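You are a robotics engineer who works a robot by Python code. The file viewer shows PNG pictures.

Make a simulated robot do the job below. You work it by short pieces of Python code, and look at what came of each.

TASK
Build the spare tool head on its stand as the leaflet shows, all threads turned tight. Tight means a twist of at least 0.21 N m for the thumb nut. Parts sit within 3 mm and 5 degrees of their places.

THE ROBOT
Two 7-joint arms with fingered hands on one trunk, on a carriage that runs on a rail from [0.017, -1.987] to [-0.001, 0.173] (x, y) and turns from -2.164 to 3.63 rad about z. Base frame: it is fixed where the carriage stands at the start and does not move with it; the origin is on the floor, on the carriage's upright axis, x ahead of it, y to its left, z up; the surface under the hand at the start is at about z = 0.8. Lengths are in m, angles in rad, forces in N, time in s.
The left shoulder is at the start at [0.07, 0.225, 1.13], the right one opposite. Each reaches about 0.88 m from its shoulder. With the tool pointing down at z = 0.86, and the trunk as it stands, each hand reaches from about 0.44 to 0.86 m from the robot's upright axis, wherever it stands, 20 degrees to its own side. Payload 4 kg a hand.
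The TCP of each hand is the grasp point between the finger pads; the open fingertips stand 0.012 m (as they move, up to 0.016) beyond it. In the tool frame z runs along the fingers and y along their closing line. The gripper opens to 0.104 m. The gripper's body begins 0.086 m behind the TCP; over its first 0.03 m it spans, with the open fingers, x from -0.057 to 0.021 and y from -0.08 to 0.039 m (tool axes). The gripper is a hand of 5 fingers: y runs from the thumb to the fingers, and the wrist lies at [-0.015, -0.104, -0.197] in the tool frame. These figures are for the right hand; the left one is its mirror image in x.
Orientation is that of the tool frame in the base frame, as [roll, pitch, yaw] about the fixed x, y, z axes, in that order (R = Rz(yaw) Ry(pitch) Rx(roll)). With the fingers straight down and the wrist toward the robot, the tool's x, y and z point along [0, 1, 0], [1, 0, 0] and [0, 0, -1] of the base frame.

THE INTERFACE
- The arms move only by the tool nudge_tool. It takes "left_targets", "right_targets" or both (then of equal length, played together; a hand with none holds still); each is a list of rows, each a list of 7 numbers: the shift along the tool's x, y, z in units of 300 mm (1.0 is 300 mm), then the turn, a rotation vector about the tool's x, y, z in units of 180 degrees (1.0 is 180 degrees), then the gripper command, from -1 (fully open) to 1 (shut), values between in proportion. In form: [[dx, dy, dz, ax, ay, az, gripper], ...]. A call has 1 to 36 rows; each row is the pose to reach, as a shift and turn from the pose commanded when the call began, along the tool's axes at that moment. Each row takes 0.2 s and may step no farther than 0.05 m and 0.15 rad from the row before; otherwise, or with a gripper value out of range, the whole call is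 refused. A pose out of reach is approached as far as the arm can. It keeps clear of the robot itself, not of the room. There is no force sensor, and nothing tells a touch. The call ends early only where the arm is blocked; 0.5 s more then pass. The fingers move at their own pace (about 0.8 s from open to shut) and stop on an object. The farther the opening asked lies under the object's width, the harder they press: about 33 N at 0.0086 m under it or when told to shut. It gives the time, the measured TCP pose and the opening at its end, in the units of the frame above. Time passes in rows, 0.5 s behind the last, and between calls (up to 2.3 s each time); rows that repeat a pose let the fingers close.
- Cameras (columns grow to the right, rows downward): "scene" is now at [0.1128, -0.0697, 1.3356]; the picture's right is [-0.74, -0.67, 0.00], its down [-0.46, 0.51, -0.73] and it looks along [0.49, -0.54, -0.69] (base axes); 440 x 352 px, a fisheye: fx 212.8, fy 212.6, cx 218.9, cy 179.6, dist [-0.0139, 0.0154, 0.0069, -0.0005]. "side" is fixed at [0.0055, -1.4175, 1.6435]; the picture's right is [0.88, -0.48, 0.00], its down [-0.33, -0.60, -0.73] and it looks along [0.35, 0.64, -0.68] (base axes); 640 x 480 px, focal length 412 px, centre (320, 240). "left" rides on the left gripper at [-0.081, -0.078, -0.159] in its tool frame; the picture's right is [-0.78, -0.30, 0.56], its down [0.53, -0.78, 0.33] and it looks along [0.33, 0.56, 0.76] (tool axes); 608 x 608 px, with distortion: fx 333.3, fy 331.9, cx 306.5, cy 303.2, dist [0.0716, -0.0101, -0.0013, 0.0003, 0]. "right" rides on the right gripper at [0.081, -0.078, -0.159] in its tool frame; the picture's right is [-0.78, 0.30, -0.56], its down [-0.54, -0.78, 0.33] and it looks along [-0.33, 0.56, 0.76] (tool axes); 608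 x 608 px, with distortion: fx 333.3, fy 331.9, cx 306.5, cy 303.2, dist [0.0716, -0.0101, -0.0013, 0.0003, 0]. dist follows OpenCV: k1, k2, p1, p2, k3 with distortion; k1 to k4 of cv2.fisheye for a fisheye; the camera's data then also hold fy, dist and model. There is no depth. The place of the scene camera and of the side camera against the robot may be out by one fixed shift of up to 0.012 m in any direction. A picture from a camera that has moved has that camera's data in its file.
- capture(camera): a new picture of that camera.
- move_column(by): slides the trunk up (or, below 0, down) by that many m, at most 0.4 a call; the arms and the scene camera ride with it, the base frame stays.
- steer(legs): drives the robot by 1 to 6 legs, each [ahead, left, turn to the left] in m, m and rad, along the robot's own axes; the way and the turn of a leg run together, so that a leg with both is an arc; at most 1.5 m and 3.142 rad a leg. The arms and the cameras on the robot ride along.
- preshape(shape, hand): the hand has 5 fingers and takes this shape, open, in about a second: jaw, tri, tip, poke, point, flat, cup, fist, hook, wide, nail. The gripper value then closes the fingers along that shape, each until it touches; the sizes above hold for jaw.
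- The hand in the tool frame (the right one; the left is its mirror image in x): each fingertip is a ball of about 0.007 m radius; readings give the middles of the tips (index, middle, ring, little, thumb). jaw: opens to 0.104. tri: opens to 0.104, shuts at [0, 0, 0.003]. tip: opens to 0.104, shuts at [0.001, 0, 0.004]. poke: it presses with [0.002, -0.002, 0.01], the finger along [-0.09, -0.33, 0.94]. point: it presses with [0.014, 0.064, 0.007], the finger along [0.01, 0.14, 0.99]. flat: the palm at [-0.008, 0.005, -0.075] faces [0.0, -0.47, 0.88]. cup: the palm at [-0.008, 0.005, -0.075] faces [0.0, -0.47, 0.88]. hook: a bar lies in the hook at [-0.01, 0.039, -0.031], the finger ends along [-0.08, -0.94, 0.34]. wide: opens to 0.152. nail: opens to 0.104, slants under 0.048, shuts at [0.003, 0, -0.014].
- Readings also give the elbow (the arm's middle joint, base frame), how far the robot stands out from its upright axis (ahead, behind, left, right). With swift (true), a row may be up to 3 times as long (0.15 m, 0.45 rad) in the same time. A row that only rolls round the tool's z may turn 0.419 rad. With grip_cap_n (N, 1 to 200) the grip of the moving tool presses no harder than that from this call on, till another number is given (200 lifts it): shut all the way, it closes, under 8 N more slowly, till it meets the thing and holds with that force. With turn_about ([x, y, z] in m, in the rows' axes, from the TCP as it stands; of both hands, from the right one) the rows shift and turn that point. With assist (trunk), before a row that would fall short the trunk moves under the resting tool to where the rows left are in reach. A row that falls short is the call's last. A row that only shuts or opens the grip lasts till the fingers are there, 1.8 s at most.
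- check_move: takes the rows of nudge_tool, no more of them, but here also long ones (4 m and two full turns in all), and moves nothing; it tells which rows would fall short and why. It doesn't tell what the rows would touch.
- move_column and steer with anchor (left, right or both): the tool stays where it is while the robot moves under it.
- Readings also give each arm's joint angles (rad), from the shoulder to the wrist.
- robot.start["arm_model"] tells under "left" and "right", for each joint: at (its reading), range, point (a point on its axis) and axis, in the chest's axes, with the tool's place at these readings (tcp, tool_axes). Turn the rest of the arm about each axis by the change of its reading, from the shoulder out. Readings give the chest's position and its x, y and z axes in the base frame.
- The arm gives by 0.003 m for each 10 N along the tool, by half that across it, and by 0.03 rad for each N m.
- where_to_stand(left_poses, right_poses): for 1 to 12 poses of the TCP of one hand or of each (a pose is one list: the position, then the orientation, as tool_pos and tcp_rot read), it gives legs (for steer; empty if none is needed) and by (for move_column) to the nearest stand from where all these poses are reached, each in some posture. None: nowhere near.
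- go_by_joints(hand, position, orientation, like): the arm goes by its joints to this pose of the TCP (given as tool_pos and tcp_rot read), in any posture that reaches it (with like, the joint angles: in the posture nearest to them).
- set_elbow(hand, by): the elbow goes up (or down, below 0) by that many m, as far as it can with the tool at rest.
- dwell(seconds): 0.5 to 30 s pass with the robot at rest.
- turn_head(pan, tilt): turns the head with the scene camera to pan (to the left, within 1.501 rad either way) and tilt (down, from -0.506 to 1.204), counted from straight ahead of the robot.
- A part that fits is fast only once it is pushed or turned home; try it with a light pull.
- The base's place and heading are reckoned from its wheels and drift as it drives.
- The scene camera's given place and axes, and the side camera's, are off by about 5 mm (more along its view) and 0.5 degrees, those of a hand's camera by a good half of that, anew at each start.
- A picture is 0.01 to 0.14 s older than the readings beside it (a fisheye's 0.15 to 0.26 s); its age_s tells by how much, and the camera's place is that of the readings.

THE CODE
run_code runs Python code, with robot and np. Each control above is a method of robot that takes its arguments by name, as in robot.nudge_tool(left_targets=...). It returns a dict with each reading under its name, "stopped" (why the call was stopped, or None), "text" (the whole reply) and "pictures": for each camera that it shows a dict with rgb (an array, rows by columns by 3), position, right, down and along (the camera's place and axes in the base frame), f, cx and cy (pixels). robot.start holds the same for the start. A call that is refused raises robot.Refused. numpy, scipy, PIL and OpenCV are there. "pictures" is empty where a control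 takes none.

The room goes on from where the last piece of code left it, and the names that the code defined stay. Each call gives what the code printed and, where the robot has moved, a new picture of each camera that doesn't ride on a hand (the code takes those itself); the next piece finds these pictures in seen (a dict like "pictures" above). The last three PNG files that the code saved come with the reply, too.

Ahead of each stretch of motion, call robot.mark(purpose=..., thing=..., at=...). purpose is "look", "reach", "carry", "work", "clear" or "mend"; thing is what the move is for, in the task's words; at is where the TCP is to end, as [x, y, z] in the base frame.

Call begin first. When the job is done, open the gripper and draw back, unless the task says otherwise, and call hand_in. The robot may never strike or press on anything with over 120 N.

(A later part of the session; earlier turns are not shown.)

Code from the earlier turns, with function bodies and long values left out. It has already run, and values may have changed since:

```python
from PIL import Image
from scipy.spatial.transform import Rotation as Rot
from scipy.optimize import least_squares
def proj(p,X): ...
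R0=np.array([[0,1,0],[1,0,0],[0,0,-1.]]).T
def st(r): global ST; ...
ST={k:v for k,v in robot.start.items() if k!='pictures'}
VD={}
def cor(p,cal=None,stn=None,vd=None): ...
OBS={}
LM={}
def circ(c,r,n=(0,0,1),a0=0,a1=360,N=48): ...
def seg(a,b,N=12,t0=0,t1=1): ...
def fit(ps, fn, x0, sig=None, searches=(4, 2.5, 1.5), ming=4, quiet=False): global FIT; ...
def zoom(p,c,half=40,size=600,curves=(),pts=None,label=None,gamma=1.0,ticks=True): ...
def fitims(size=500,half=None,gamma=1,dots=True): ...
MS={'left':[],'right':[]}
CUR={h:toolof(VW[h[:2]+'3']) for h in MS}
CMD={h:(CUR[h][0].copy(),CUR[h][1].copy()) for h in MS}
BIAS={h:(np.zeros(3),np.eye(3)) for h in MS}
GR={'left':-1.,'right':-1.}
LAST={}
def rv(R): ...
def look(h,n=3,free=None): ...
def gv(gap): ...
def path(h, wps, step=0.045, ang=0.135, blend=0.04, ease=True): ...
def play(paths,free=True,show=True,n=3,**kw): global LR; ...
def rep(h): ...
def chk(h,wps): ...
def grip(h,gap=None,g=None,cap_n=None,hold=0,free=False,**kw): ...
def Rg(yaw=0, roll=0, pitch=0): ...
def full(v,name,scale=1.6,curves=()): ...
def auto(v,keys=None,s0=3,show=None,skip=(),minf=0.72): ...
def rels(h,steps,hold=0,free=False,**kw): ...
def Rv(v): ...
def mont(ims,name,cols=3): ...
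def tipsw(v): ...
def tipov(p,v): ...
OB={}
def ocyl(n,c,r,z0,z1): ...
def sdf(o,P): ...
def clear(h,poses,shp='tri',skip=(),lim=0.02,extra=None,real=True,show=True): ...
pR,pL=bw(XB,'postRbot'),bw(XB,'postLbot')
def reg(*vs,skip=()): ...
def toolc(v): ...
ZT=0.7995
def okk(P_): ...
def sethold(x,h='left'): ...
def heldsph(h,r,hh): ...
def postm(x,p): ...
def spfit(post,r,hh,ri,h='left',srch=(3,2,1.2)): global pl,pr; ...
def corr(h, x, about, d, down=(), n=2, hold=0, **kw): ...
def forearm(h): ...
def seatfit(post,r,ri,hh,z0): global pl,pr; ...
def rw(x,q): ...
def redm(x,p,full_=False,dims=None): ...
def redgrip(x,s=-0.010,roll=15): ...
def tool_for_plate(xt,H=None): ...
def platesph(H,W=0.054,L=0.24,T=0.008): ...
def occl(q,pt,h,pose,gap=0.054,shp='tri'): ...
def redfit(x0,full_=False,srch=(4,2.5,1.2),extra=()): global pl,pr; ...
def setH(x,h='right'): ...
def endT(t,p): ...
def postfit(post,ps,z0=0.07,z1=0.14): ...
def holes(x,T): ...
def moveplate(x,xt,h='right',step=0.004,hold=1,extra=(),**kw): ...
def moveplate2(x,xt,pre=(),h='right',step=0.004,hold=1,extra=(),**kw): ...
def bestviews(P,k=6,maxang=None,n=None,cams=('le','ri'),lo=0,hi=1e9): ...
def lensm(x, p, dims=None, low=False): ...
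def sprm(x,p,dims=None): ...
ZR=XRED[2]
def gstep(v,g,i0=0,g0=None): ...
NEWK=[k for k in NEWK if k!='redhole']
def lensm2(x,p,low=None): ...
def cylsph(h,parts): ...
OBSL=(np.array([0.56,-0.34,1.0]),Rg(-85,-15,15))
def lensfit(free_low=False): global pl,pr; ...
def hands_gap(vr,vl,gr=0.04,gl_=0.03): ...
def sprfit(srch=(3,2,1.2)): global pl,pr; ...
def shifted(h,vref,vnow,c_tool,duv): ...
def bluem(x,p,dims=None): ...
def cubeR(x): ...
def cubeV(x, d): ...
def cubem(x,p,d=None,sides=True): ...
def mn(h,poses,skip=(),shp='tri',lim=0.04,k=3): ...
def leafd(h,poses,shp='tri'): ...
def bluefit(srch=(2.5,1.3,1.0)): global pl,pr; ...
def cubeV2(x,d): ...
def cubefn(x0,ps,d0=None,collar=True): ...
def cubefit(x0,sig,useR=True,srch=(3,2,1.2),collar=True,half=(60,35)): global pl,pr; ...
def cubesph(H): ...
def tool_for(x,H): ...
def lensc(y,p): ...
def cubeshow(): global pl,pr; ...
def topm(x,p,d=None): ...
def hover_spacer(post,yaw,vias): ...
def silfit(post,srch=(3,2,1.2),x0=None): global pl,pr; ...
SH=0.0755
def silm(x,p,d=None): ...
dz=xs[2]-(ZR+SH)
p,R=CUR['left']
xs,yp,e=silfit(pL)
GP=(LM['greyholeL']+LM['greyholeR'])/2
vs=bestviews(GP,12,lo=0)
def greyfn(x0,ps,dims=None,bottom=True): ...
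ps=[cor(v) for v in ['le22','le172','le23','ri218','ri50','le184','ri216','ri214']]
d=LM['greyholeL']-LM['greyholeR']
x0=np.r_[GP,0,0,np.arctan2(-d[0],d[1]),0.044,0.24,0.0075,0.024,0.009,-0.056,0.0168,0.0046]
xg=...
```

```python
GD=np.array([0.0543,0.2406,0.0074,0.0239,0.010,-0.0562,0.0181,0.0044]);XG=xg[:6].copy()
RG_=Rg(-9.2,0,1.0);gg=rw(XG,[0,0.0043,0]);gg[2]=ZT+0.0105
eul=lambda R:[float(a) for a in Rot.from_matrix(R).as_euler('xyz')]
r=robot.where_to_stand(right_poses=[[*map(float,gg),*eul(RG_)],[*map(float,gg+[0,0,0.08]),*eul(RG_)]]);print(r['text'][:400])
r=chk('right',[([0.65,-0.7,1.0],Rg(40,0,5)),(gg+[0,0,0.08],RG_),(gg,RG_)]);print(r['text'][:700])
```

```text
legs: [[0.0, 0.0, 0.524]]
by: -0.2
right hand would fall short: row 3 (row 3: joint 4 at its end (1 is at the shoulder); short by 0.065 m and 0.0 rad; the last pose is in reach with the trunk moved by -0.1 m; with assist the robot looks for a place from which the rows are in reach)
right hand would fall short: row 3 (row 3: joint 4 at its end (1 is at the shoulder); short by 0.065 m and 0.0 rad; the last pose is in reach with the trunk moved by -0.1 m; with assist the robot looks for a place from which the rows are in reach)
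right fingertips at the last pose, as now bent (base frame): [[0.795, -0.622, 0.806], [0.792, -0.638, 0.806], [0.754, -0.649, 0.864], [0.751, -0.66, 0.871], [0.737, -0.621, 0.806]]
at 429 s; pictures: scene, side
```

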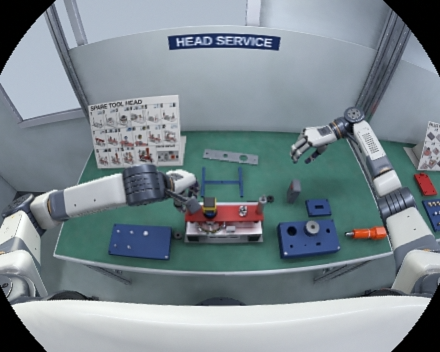

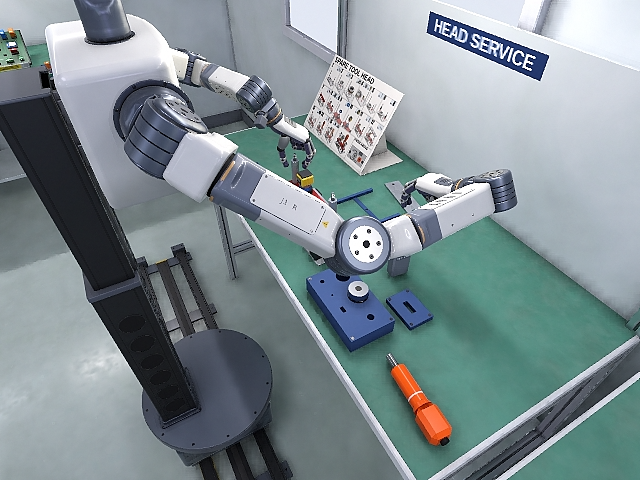

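```python
WC=[np.eye(3),np.zeros(3)]
def pose(h,s=None):
    s=s or ST
    return WC[0]@np.array(s[h+'_tool_pos'],float)+WC[1],WC[0]@Rot.from_euler('xyz',s[h+'_tcp_rot']).as_matrix()
def cap(c,n=1):
    ps=[robot.capture(camera=c)['pictures'][c] for i in range(n)]
    p=dict(ps[-1])
    if n>1: p['rgb']=np.mean([q['rgb'] for q in ps],0).round().astype(np.uint8)
    if c!='side':
        p['position']=WC[0]@np.array(p['position'],float)+WC[1]
        for k in('right','down','along'): p[k]=WC[0]@np.array(p[k],float)
    return p
def drive(legs,**kw):
    old={h:CUR[h][1].copy() for h in MS};r=st(robot.steer(legs=legs,**kw));print(r['text'][:200] if r.get('stopped') else '',ST['robot x, y, heading'],ST['chest position'])
    for h in MS:
        look(h);CMD[h]=(CUR[h][0]-BIAS[h][0],BIAS[h][1].T@CUR[h][1]);rep(h)
def rebase(s0=6,apply=True,keys=None):
    # rigid correction of the reckoned base pose from the landmarks in the latest hand pictures
    vs=[LAST['left'],LAST['right']];D=[]
    for v in vs:
        for k in [k for k in OBS if k[0]==v]: OBS.pop(k)
        VD.pop(v,None);g=auto(v,keys or NEWK,s0=s0);D.append((cor(v),np.array([LM[k] for k in g]),np.array([OBS[(v,k)][0] for k in g])));print(v,g)
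    c=np.array([0.005,-0.591,0])
    def f(d):
        Q=Rv([0,0,d[2]]);return np.r_[np.concatenate([(proj(p,(L-c-[d[0],d[1],0])@Q+c)-U).ravel() for p,L,U in D if len(L)]),d[:2]/0.002,d[2]/0.01]
    r=least_squares(f,np.zeros(3),loss='soft_l1',f_scale=0.5,x_scale=0.001);d=r.x;print('shift mm',d[:2]*1000,'deg',np.degrees(d[2]),'med before %.2f after %.2f'%(np.median(np.abs(f(np.zeros(3)))),np.median(np.abs(f(d)))))
    if apply:
        Q=Rv([0,0,d[2]]);t=c+[d[0],d[1],0]-Q@c;WC[0],WC[1]=Q@WC[0],Q@WC[1]+t
        for h in MS: CMD[h]=(Q@CMD[h][0]+t,Q@CMD[h][1]);look(h)
    return d
TH=0.45;AX=np.array([0.005,-0.591,0]);Qt=Rv([0,0,-TH])
hov=gg+[0,0,0.11];pre=AX+Qt@(hov-AX);Rpre=Qt@RG_;print(pre)
vr=path('right',[(np.array([0.65,-0.92,0.97]),Rg(20,0,6),None),(pre,Rpre,None)],blend=0.05);vr=gstep(vr,gv(0.070),3)
p0=CUR['left'][0]
vl=path('left',[(p0+[-0.001,0.001,0.065],None,None,0.03),(np.array([0.50,-0.41,1.05]),Rg(-55,-8,8),None),(OBSL[0],OBSL[1],None)],blend=0.02)
clear('left',vl,real=False,lim=0.03);clear('right',vr,real=False,lim=0.05);okk({'left':vl,'right':vr});print(len(vl),len(vr))
clear('right',[(AX+Rv([0,0,a])@(pre-AX),Rv([0,0,a])@Rpre,gv(0.07)) for a in np.linspace(0,TH,10)],lim=0.1);
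sw=[(AX+Rv([0,0,a])@(OBSL[0]-AX),Rv([0,0,a])@OBSL[1],gv(0.037)) for a in np.linspace(0,TH,10)];clear('left',sw,lim=0.1);print(leafd('left',sw))
```

```text
[ 0.675  -0.9526  0.92  ]
left clear: {'silL': (np.float64(4.7), 'thumb', 0), 'postL': (np.float64(11.5), 'thumb', 0), 'cube': (np.float64(15.6), 'index', 0)}
right clear: {}
every row is in reach
12 19
right clear: {'box': (np.float64(92.0), 'thumb', 1)}
left clear: {}
184.7
at 429 s; pictures: scene, side
```

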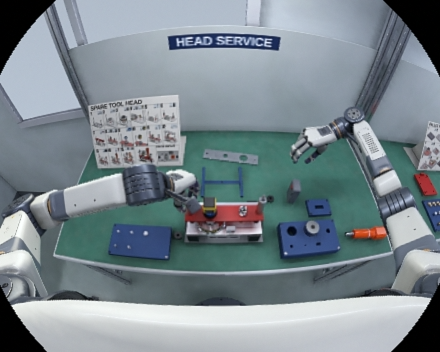

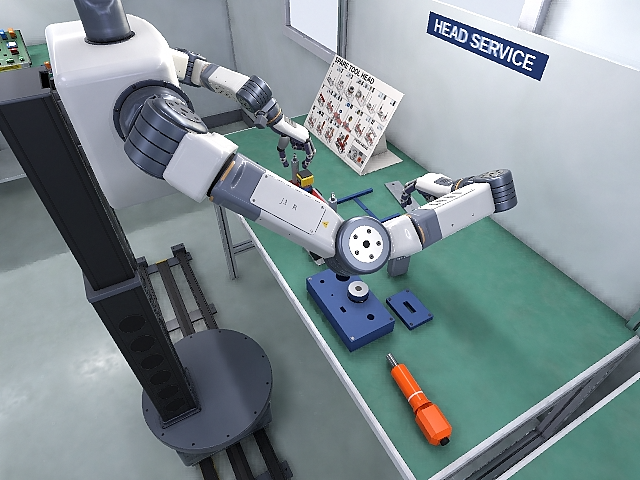

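```python
vl=path('left',[(p0+[-0.002,0.001,0.008],None,None,0.012),(p0+[-0.002,0.001,0.065],None,None,0.03),(np.array([0.50,-0.41,1.05]),Rg(-55,-8,8),None),(OBSL[0],OBSL[1],None)],blend=0.02)
robot.mark(purpose="reach",thing="top plate",at=[float(a) for a in gg])
play({'left':vl,'right':vr});pl,pr=reg()
def armsweep(h,angs):
    tp,tR=CUR[h];w=tp+tR@np.array([-0.015 if h=='right' else 0.015,-0.104,-0.197]);el=WC[0]@np.array(ST[h+'_elbow'])+WC[1];P=w+np.outer(np.linspace(0,1,20),el-w);o={}
    for a in angs:
        Q=(P-AX)@Rv([0,0,a]).T+AX
        for n,ob in OB.items(): o[n]=min(o.get(n,9),(sdf(ob,Q)-0.06).min())
    print(h,'wrist',w,'elbow',el,{n:round(v*1000) for n,v in o.items() if v<0.1})
armsweep('right',np.linspace(0,TH,10));armsweep('left',np.linspace(0,TH,10));full(pl,'a.png',2)
```

```text
left le309 t 433.0 p [ 0.5581 -0.3365  1.0025] rot [-15.61 -14.37 -81.17] meas-cmd [0.2 3.1 3.6] [ 0.29 -0.13 -0.16] gap 0.0382 chest z 1.3152
right ri310 t 433.0 p [ 0.6727 -0.9534  0.9214] rot [  0.3   -0.99 -34.64] meas-cmd [-1.6 -0.3  1.3] [ 0.14 -0.14  0.02] gap 0.0701 chest z 1.3152
le309 11 lm, med 0.27 [-0.4 -0.3  0.4  0.2 -0.3  0. ]
ri310 1 lm, med 0.45 [0. 0. 0. 0. 0. 0.]
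right wrist [ 0.5753 -0.9055  1.1165] elbow [ 0.2665 -0.9862  1.0877] {'postR': 57, 'silR': 69}
left wrist [ 0.6023 -0.181   1.1566] elbow [ 0.2851 -0.1344  1.1909] {}
at 433 s; pictures: scene, side, a.png
```

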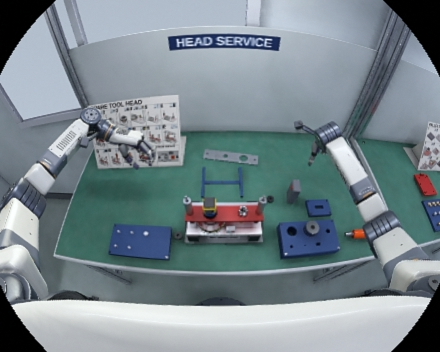

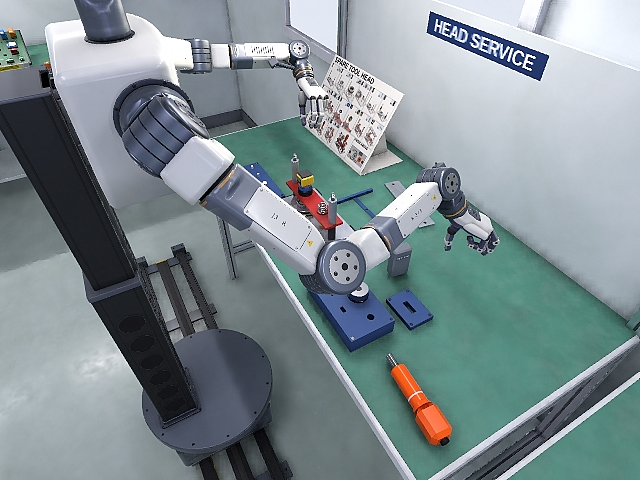

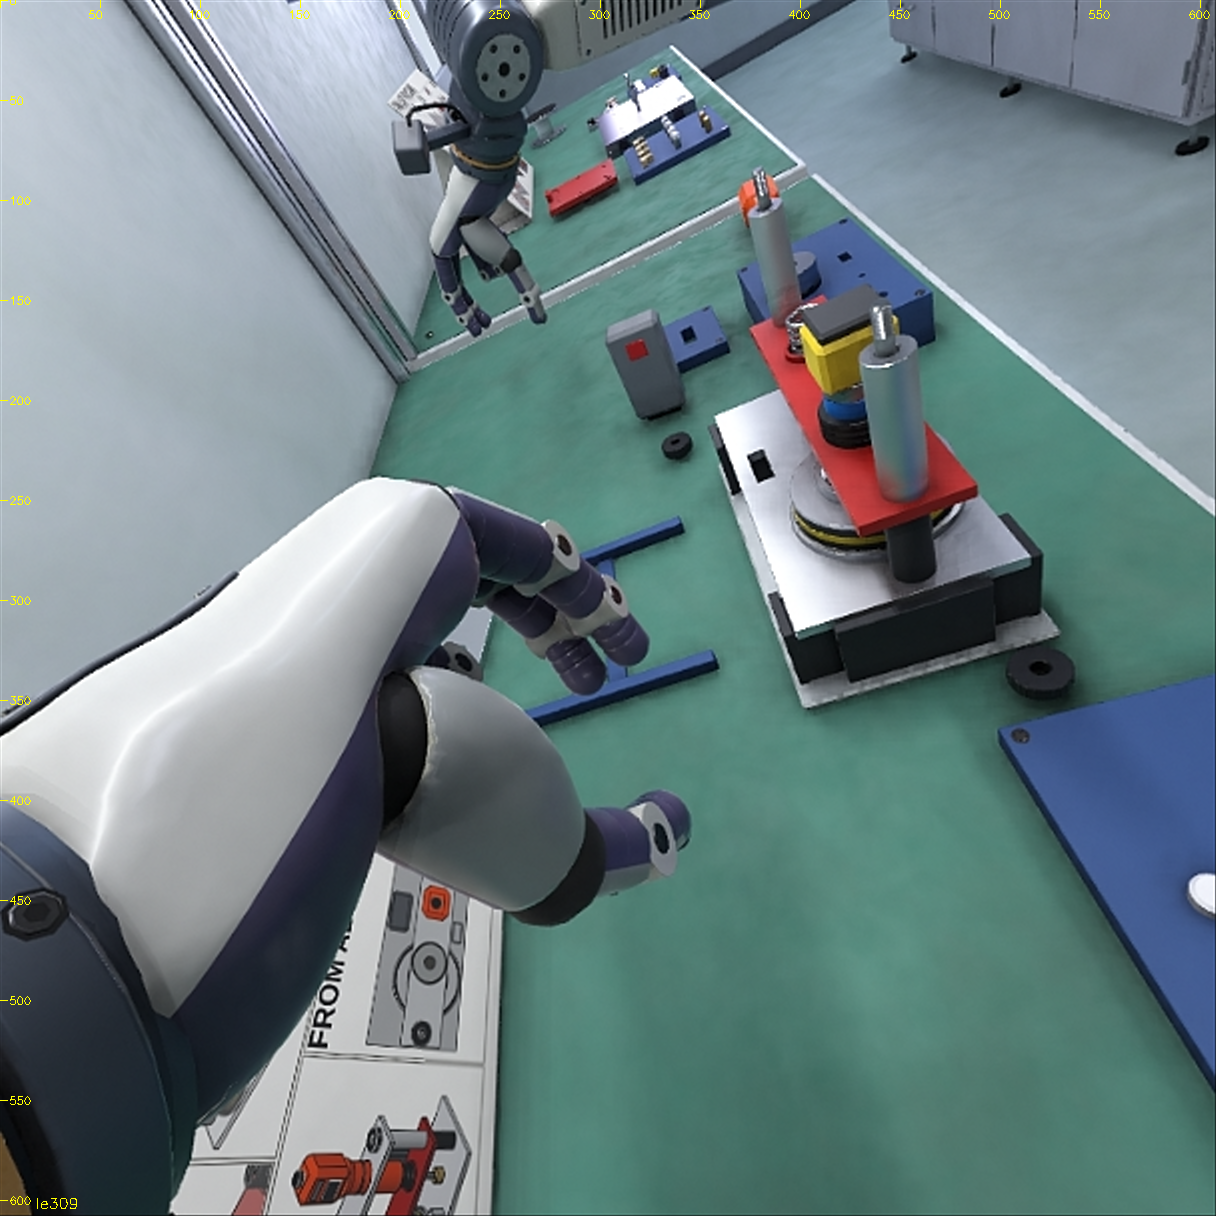

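```python
r=st(robot.set_elbow(hand='right',by=0.11));print(ST['right_elbow'],ST['right_joint angles']);look('right');rep('right')
drive([[0,0,TH]])
print(ST['right_elbow'],ST['right_joint angles'])
d=rebase(apply=False)
pl,pr=cor(LAST['left']),cor(LAST['right'])
Image.fromarray(zoom(pr,[304,304],304,1216,greyfn(XG,[pr],GD)(XG,pr))).save('a.png');full(pl,'b.png',1.5)
```

```text
[0.3024, -1.0463, 1.2032] [1.1, 0.791, -1.414, 1.316, 0.62, -1.103, 1.389]
right ri311 t 434.8 p [ 0.673  -0.9535  0.9214] rot [  0.24  -1.03 -34.53] meas-cmd [-1.3 -0.4  1.3] [ 0.07 -0.14  0.13] gap 0.0701 chest z 1.316
 [0.0054, -0.5884, 0.457] [0.0044, -0.5908, 1.316]
left le312 t 436.7 p [ 0.3873 -0.1162  1.0042] rot [-15.63 -14.42 -54.68] meas-cmd [0.2 3.1 3.6] [ 0.29 -0.13 -0.16] gap 0.0382 chest z 1.316
right ri313 t 436.7 p [ 0.7642 -0.6167  0.921 ] rot [ 0.3  -0.94 -8.05] meas-cmd [-1.6 -0.3  1.3] [ 0.14 -0.14  0.02] gap 0.0701 chest z 1.316
[0.4716, -0.8649, 1.2046] [1.098, 0.791, -1.412, 1.316, 0.618, -1.103, 1.388]
le312 ['greyholeL', 'greymid', 'greybig', 'greyholeR', 'Hscrew', 'rackFL', 'holdFR', 'pegBR', 'pegFR', 'nutL', 'baseBL', 'baseFL', 'baseFR', 'postLtop']
ri313 ['greyholeL', 'greymid']
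shift mm [0.2564 1.1581] deg -0.03248267169193653 med before 0.40 after 0.51
at 437 s; pictures: scene, side, a.png, b.png
```

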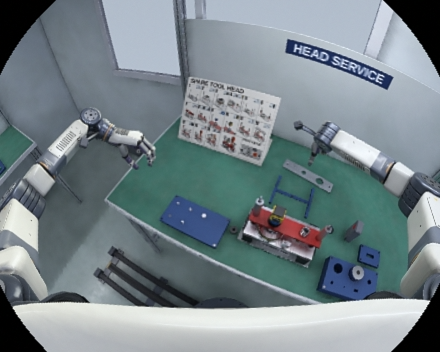

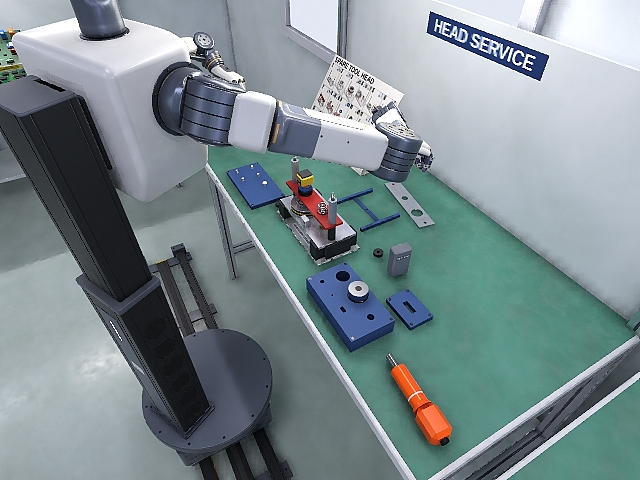

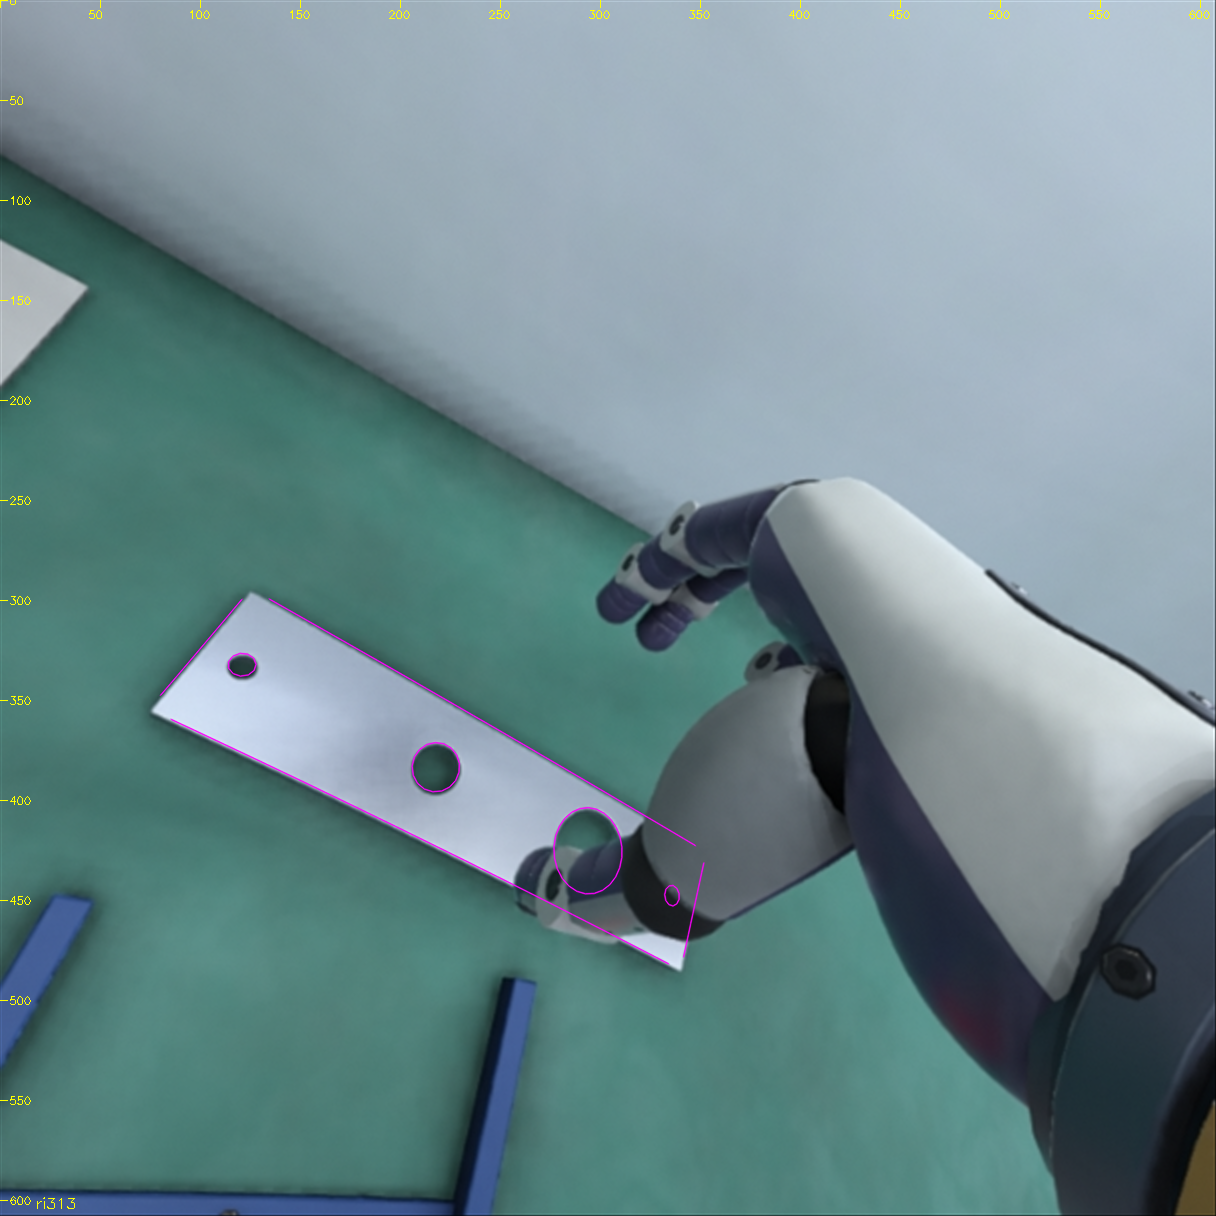

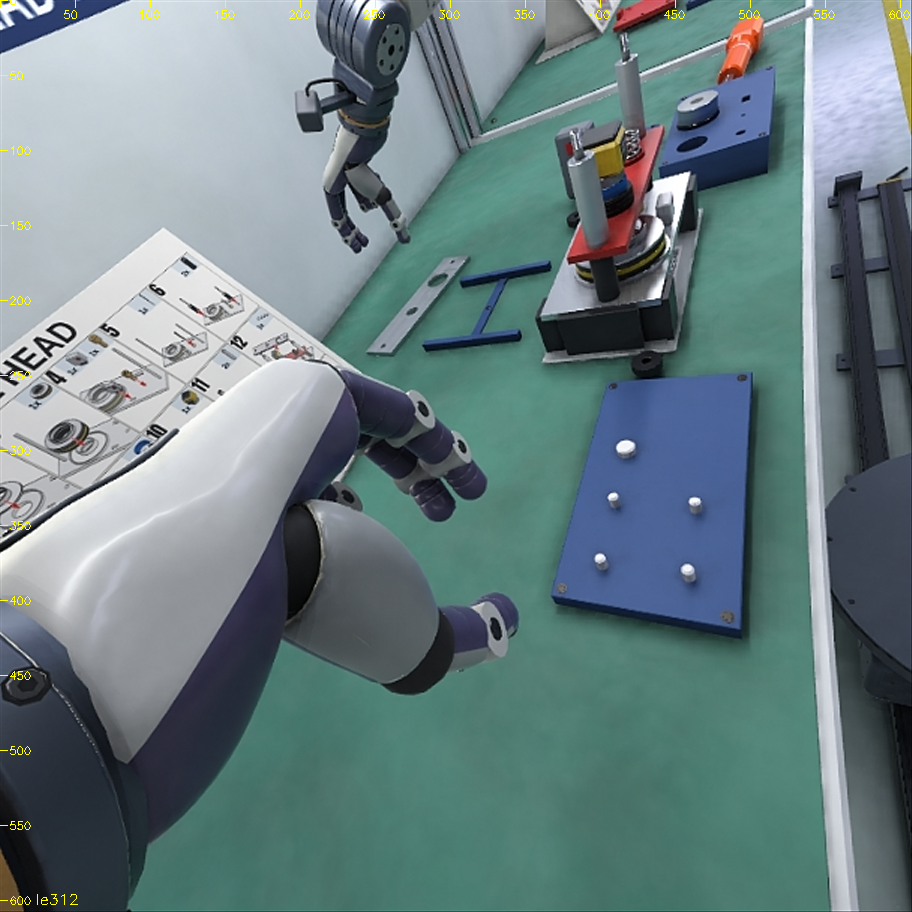

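```python
NEWK=[k for k in NEWK if not k.startswith('grey')]
xg=fit([pr],greyfn(XG,[pr],GD,False),XG,[.002,.002,0,0,0,.01],searches=(2.5,1.5,1.0));print(np.degrees(xg[5]))
RG_=Rg(np.degrees(xg[5]),0,0.8);gg=rw(xg,[0,0.0043,0]);gg[2]=ZT+0.0105
vr=path('right',[(gg+[0,0,0.04],RG_,None,0.03),(gg+[0,0,0.008],RG_,None,0.012)],blend=0.01)
if okk({'right':vr}): play({'right':vr})
look('left');pl,pr=reg();forearm('right')
xg=fit([pr],greyfn(xg,[pr],GD,False),xg,[.002,.002,0.002,0,0,.01],searches=(2.5,1.5,1.0));print(np.degrees(xg[5]))
tc,Rc=toolc(LAST['right']);print(Rc.T@(rw(xg,[0,0.0043,0])-tc)*1000,ST['right_fingertips'],(tipsw(LAST['right'])[:,2]-ZT)*1000)
mont([zoom(pr,gg,130,900,greyfn(xg,[pr],GD)(xg,pr)+tipov(pr,LAST['right'])),zoom(pl,gg+[0,0,0.01],35,900,greyfn(xg,[pl],GD)(xg,pl)+tipov(pl,LAST['right']))],'a.png',2)
```

```text
fit [ 0.7641 -0.63    0.8074  0.      0.     -0.1618] sd [0.1  0.13 0.   0.   0.   1.58] inl 107/148 med 0.18
-9.271509308462727
every row is in reach
right ri314 t 439.2 p [ 0.7654 -0.6244  0.819 ] rot [ 0.17 -0.79 -9.27] meas-cmd [-1.   1.1  2.4] [ 0.31 -0.16  0.03] gap 0.0701 chest z 1.3159
le315 13 lm, med 0.30 [-0.3  0.1 -0.3  0.4  0.3  0.5]
ri314 0 lm, med 0.00 [0. 0. 0. 0. 0. 0.]
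right forearm {} wrist [ 0.6576 -0.6226  1.0145] elbow [ 0.459  -0.8333  1.1575]
fit [ 0.7642 -0.6293  0.8069  0.      0.     -0.1603] sd [0.11 0.09 0.19 0.   0.   1.21] inl 88/148 med 0.22
-9.186705952442837
[-0.7396 -0.5507 12.1382] [[0.009, 0.0424, 0.0035], [-0.0074, 0.0419, 0.0044], [-0.0247, -0.0071, -0.0544], [-0.0366, -0.0076, -0.062], [0.0, -0.0429, 0.0026]] [16.6288 15.6739 16.3203]
at 439 s; pictures: scene, side, a.png
```

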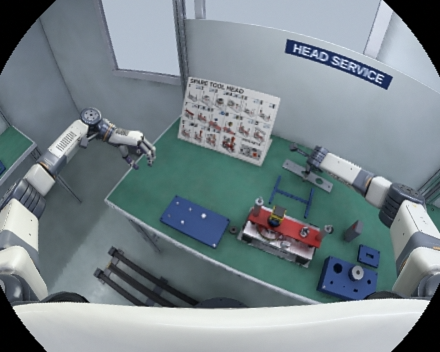

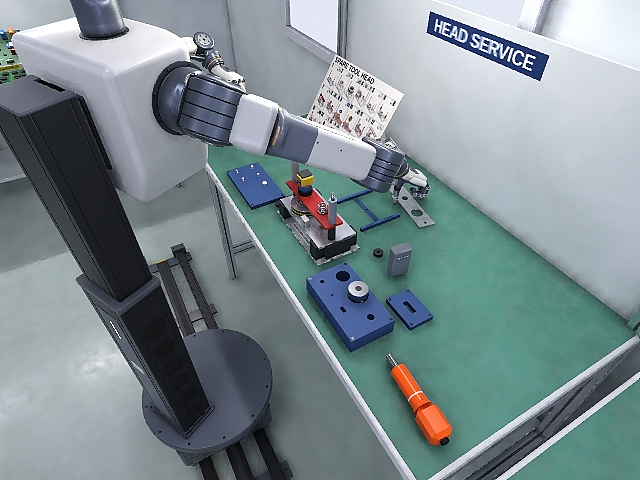

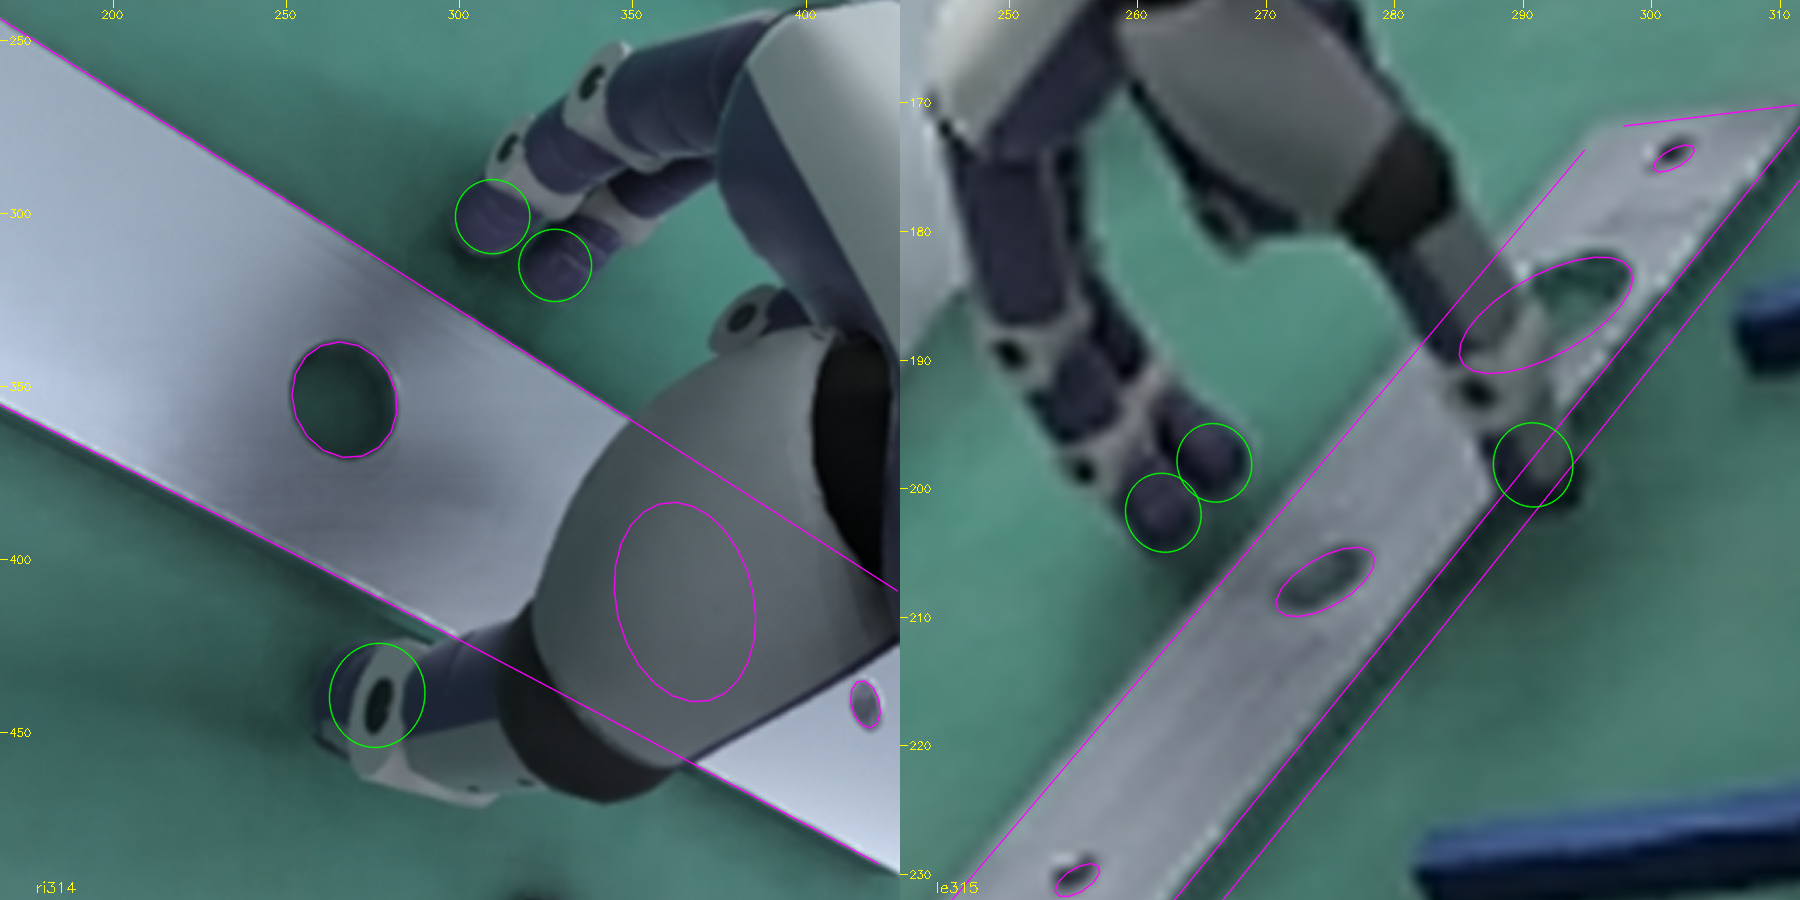

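```python
p,R=CMD['right'];Q=Rv(np.radians(1.1)*(CUR['right'][1][:,0]*np.sign(CUR['right'][1][1,0])));print(Rot.from_matrix(Q@CUR['right'][1]@R0.T).as_euler('xyz',degrees=True))
dxy=Rc@np.array([-0.0005,-0.0002,0]);v=[(p+dxy+[0,0,-z],Q@R,gv(0.063)) for z in (0.002,0.0045,0.0065,0.008,0.009)]
play({'right':v},free=False)
look('left');pl,pr=reg()
xg=fit([pr],greyfn(xg,[pr],GD,False),xg,[.002,.002,0.002,0,0,.01],searches=(2.5,1.5,1.0));print(np.degrees(xg[5]))
tc,Rc=toolc(LAST['right']);print(Rc.T@(rw(xg,[0,0.0043,0])-tc)*1000,ST['right_fingertips'],(tipsw(LAST['right'])[:,2]-ZT)*1000)
mont([zoom(pr,gg,110,900,greyfn(xg,[pr],GD)(xg,pr)+tipov(pr,LAST['right'])),zoom(pl,gg+[0,0,0.01],30,900,tipov(pl,LAST['right']))],'a.png',2)
```

```text
[ 0.1678  0.306  -9.266 ]
right ri316 t 440.7 p [ 0.7656 -0.6264  0.8115] rot [-0.08  0.03 -9.37] meas-cmd [-0.4 -0.5  3.9] [ 0.01 -0.39 -0.08] gap 0.0625 chest z 1.3161
le317 11 lm, med 0.35 [ 0.3  0.1  0.  -0.3  0.6 -0. ]
ri316 0 lm, med 0.00 [0. 0. 0. 0. 0. 0.]
fit [ 0.7651 -0.6305  0.8069  0.      0.     -0.1606] sd [0.12 0.08 0.2  0.   0.   1.2 ] inl 81/148 med 0.22
-9.200922189504434
[0.1866 0.0743 4.6127] [[0.0091, 0.0378, 0.0036], [-0.009, 0.0376, 0.0022], [-0.0247, -0.0071, -0.0544], [-0.0366, -0.0076, -0.062], [-0.0004, -0.0394, 0.0023]] [8.3782 9.8044 9.7372]
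at 441 s; pictures: scene, side, a.png
```

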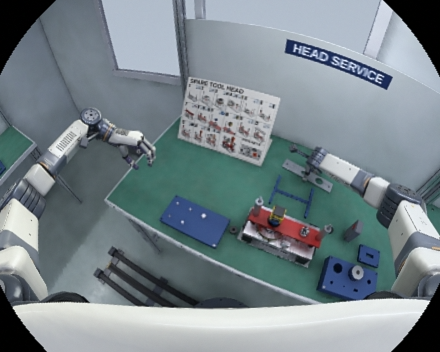

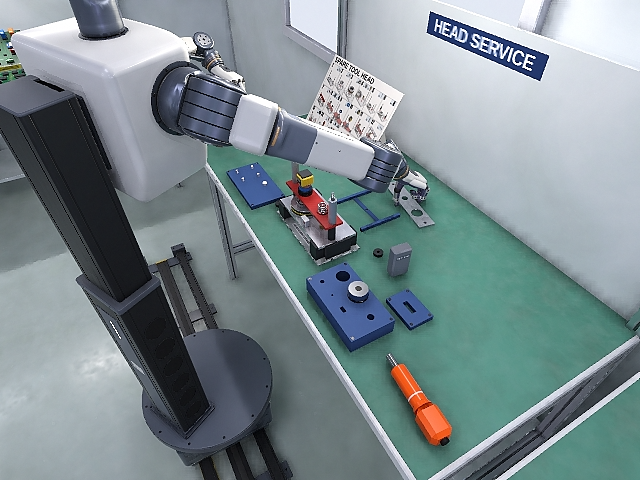

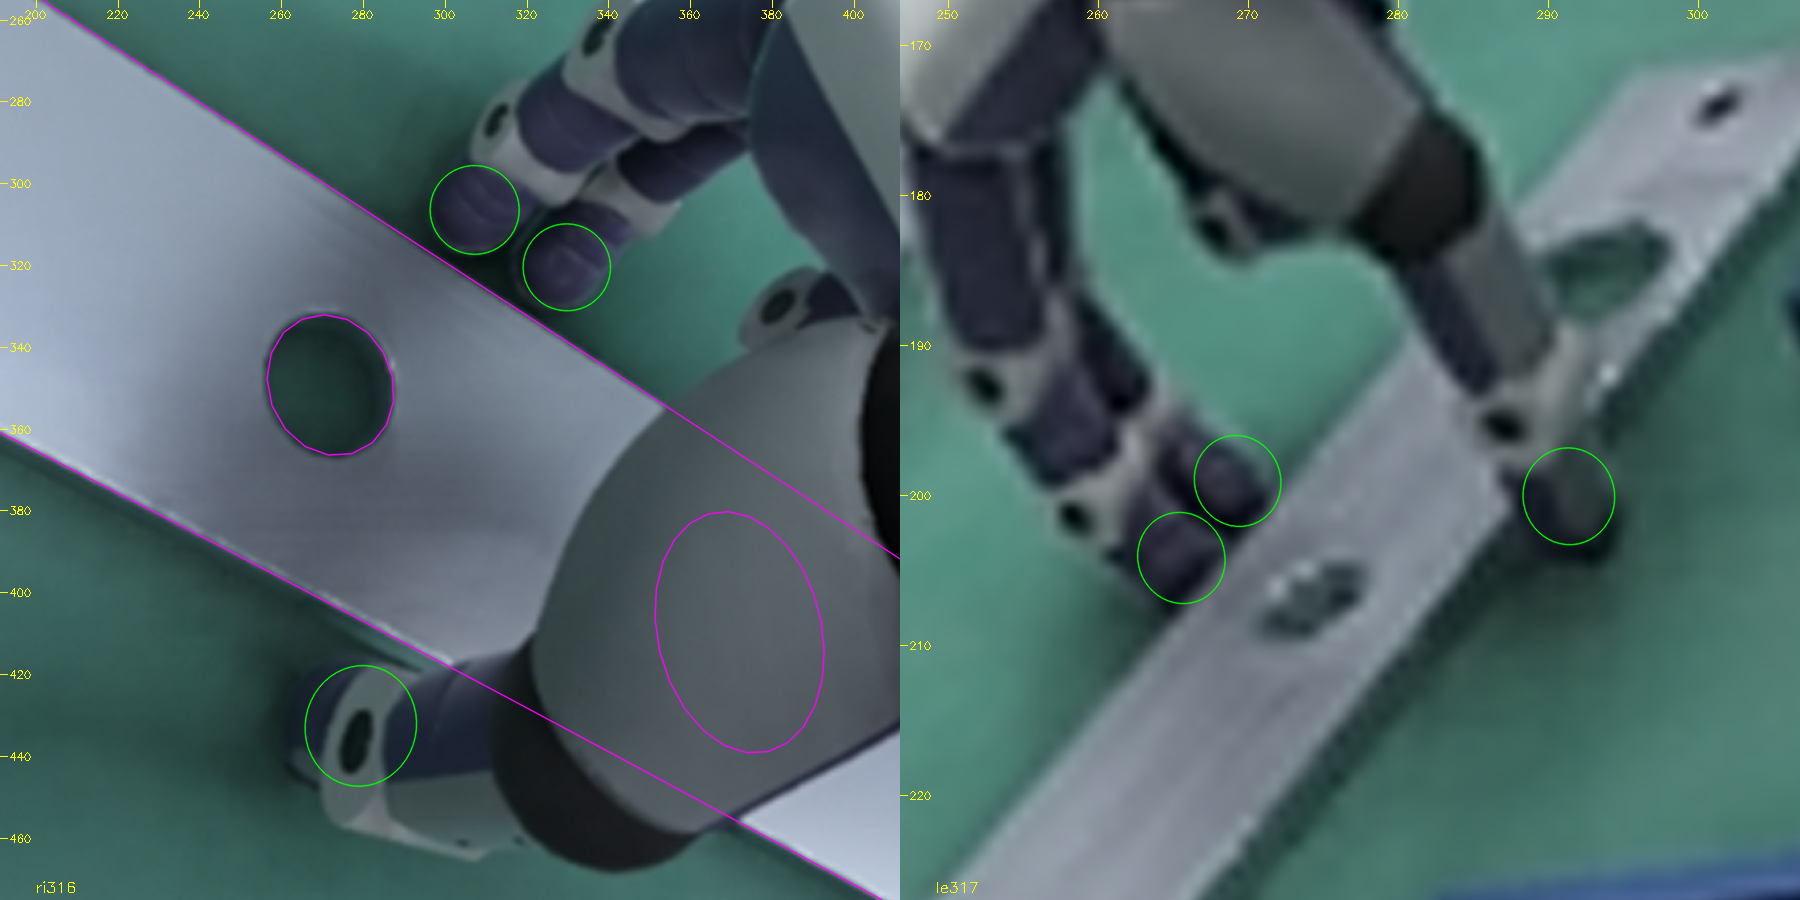

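```python
p,R=CMD['right'];play({'right':[(p+[0,0,-0.0008],R,GR['right']),(p+[0,0,-0.0008],R,1.0)]},free=False,grip_cap_n=25)
def greyshow(x0,sig=(.002,.002,0.002,0.005,0.005,.01),useL=False,hl=30):
    global pl,pr
    look('left');pl,pr=reg();ps=[pr,pl] if useL else [pr]
    x=fit(ps,greyfn(x0,ps,GD,False),x0,list(sig),searches=(3,1.8,1.0));tc,Rc=toolc(LAST['right']);H=(Rc.T@(x[:3]-tc),Rc.T@Rv(x[3:6]))
    print('rpy',np.round(Rot.from_rotvec(x[3:6]).as_euler('xyz',degrees=True),2),'cog in hand',Rc.T@(rw(x,[0,0.0043,0])-tc)*1000,'rot in hand',np.round(rv(R0@H[1]),2),[ST['right_fingertips'][i] for i in(0,1,4)])
    mont([zoom(pr,tc,110,900,greyfn(x,[pr],GD)(x,pr)),zoom(pl,x[:3]+[0,0,0.005],hl,900,greyfn(x,[pl],GD)(x,pl) if useL else [])],'a.png',2);return x,H
xg,HG=greyshow(xg)
```

```text
right ri318 t 441.6 p [ 0.7664 -0.6257  0.8116] rot [ 0.05 -0.02 -9.29] meas-cmd [0.3 0.3 4.7] [ 0.14 -0.47 -0.01] gap 0.0521 chest z 1.316
le319 11 lm, med 0.49 [ 0.4  0.1  0.  -0.2  0.7 -0.2]
ri318 0 lm, med 0.00 [0. 0. 0. 0. 0. 0.]
fit [ 0.7649 -0.63    0.8065 -0.0022  0.0026 -0.1616] sd [0.14 0.12 0.24 2.98 4.09 1.53] inl 81/148 med 0.15
rpy [-0.14  0.14 -9.26] cog in hand [-0.1532 -0.7214  5.1288] rot in hand [-0.19  0.16  0.04] [[0.0091, 0.0321, 0.0046], [-0.0084, 0.0318, 0.0041], [-0.0001, -0.0353, 0.0029]]
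at 442 s; pictures: scene, side, a.png
```

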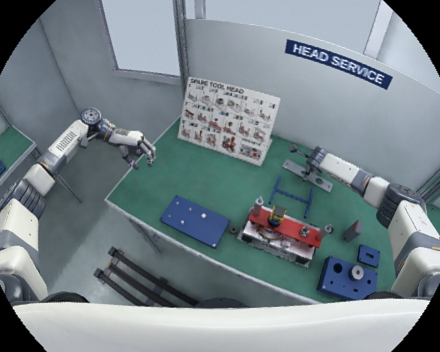

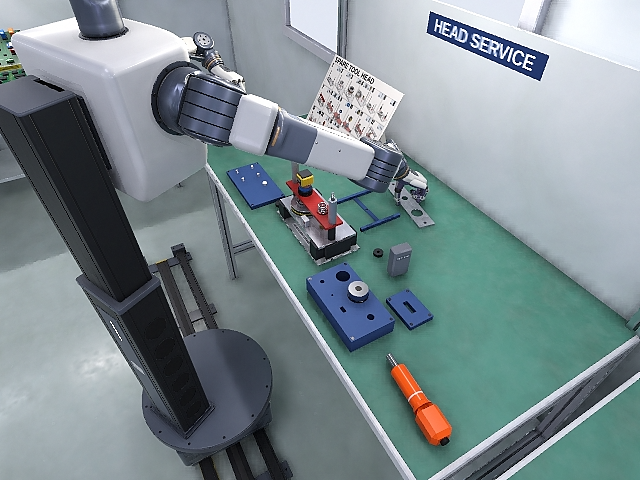

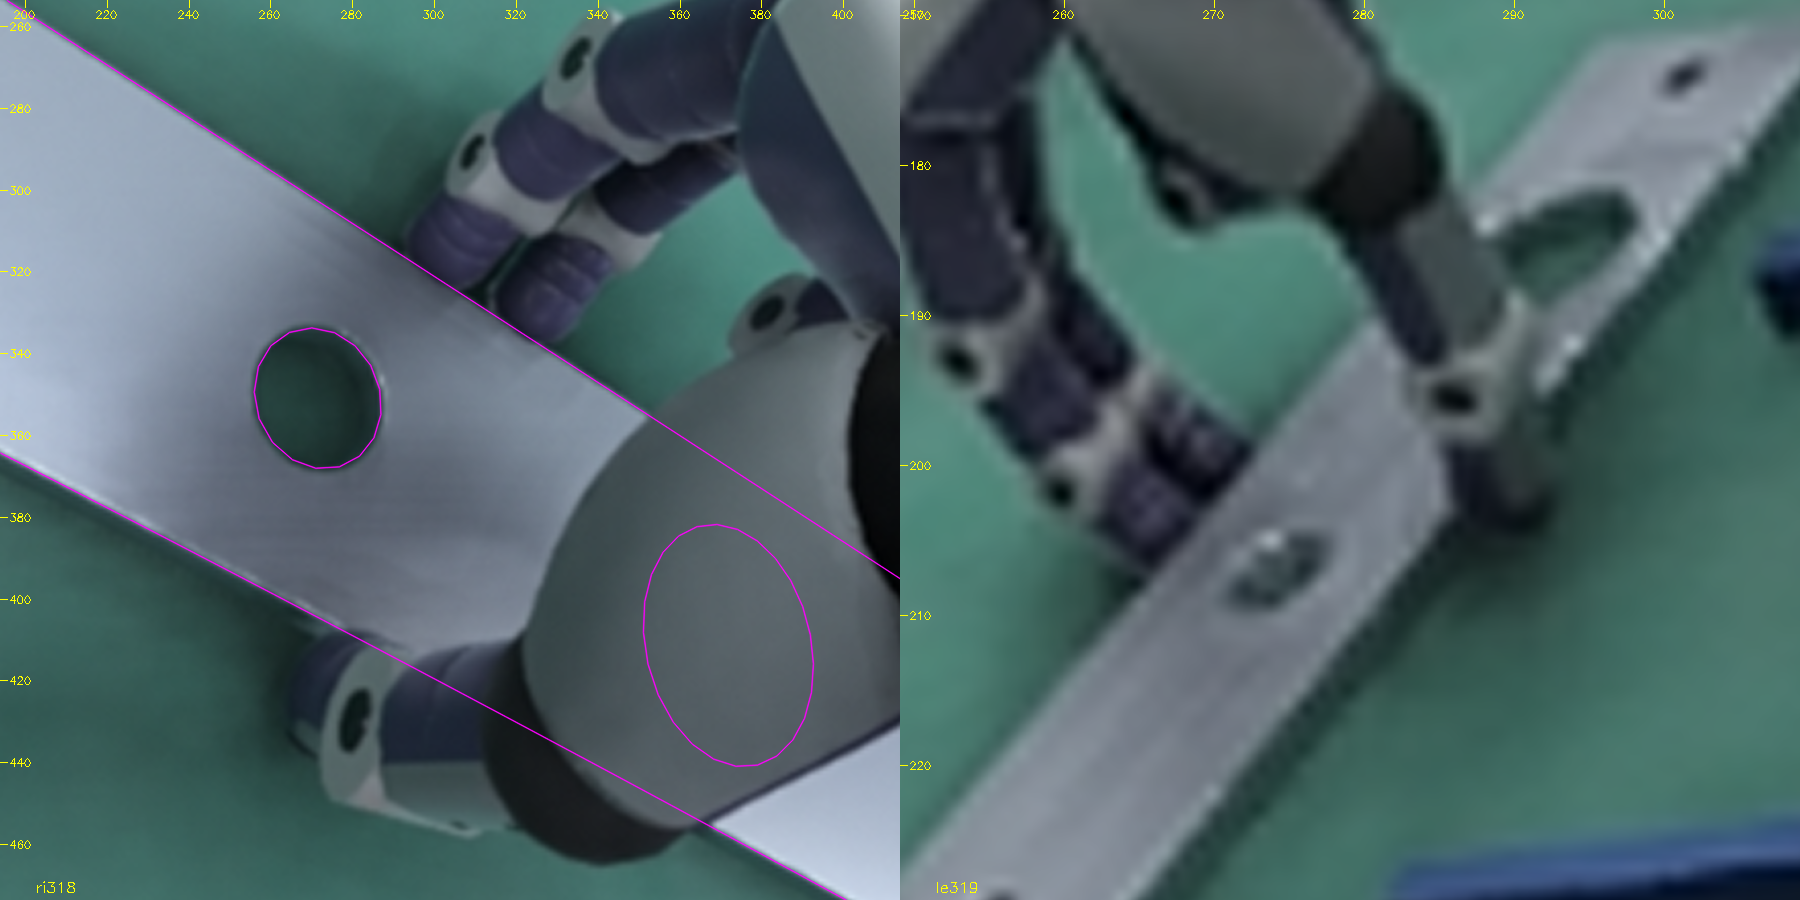

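```python
robot.mark(purpose="carry",thing="top plate",at=[0.434,-0.592,1.0])
rels('right',[((0,0,0),2),((0,0,0.005),3),((0,0,0.009),2)],hold=1,free=True)
def greyx(H):
    tc,Rc=toolc(LAST['right']);return np.r_[tc+Rc@H[0],Rot.from_matrix(Rc@H[1]).as_rotvec()]
xg,HG=greyshow(greyx(HG),(.002,.002,0.003,0.03,0.05,.02),True,45)
```

```text
right ri320 t 443.8 p [ 0.7655 -0.6273  0.8216] rot [-0.11  0.36 -9.26] meas-cmd [-0.6 -1.4  0.8] [ 0.04 -0.06  0.03] gap 0.0337 chest z 1.3162
le321 12 lm, med 0.21 [-0.4 -0.1  0.2 -0.1 -0.8 -0.5]
ri320 0 lm, med 0.00 [0. 0. 0. 0. 0. 0.]
fit [ 0.7623 -0.6318  0.8146 -0.0393 -0.0402 -0.1475] sd [ 0.22  0.21  0.27  3.51 12.74  2.51] inl 124/296 med 0.29
rpy [-2.08 -2.46 -8.41] cog in hand [-0.6637 -2.4307  7.1891] rot in hand [-1.95 -2.84  0.79] [[0.0084, 0.026, 0.0046], [-0.0072, 0.0254, 0.0032], [-0.0026, -0.0284, 0.0034]]
at 444 s; pictures: scene, side, a.png
```

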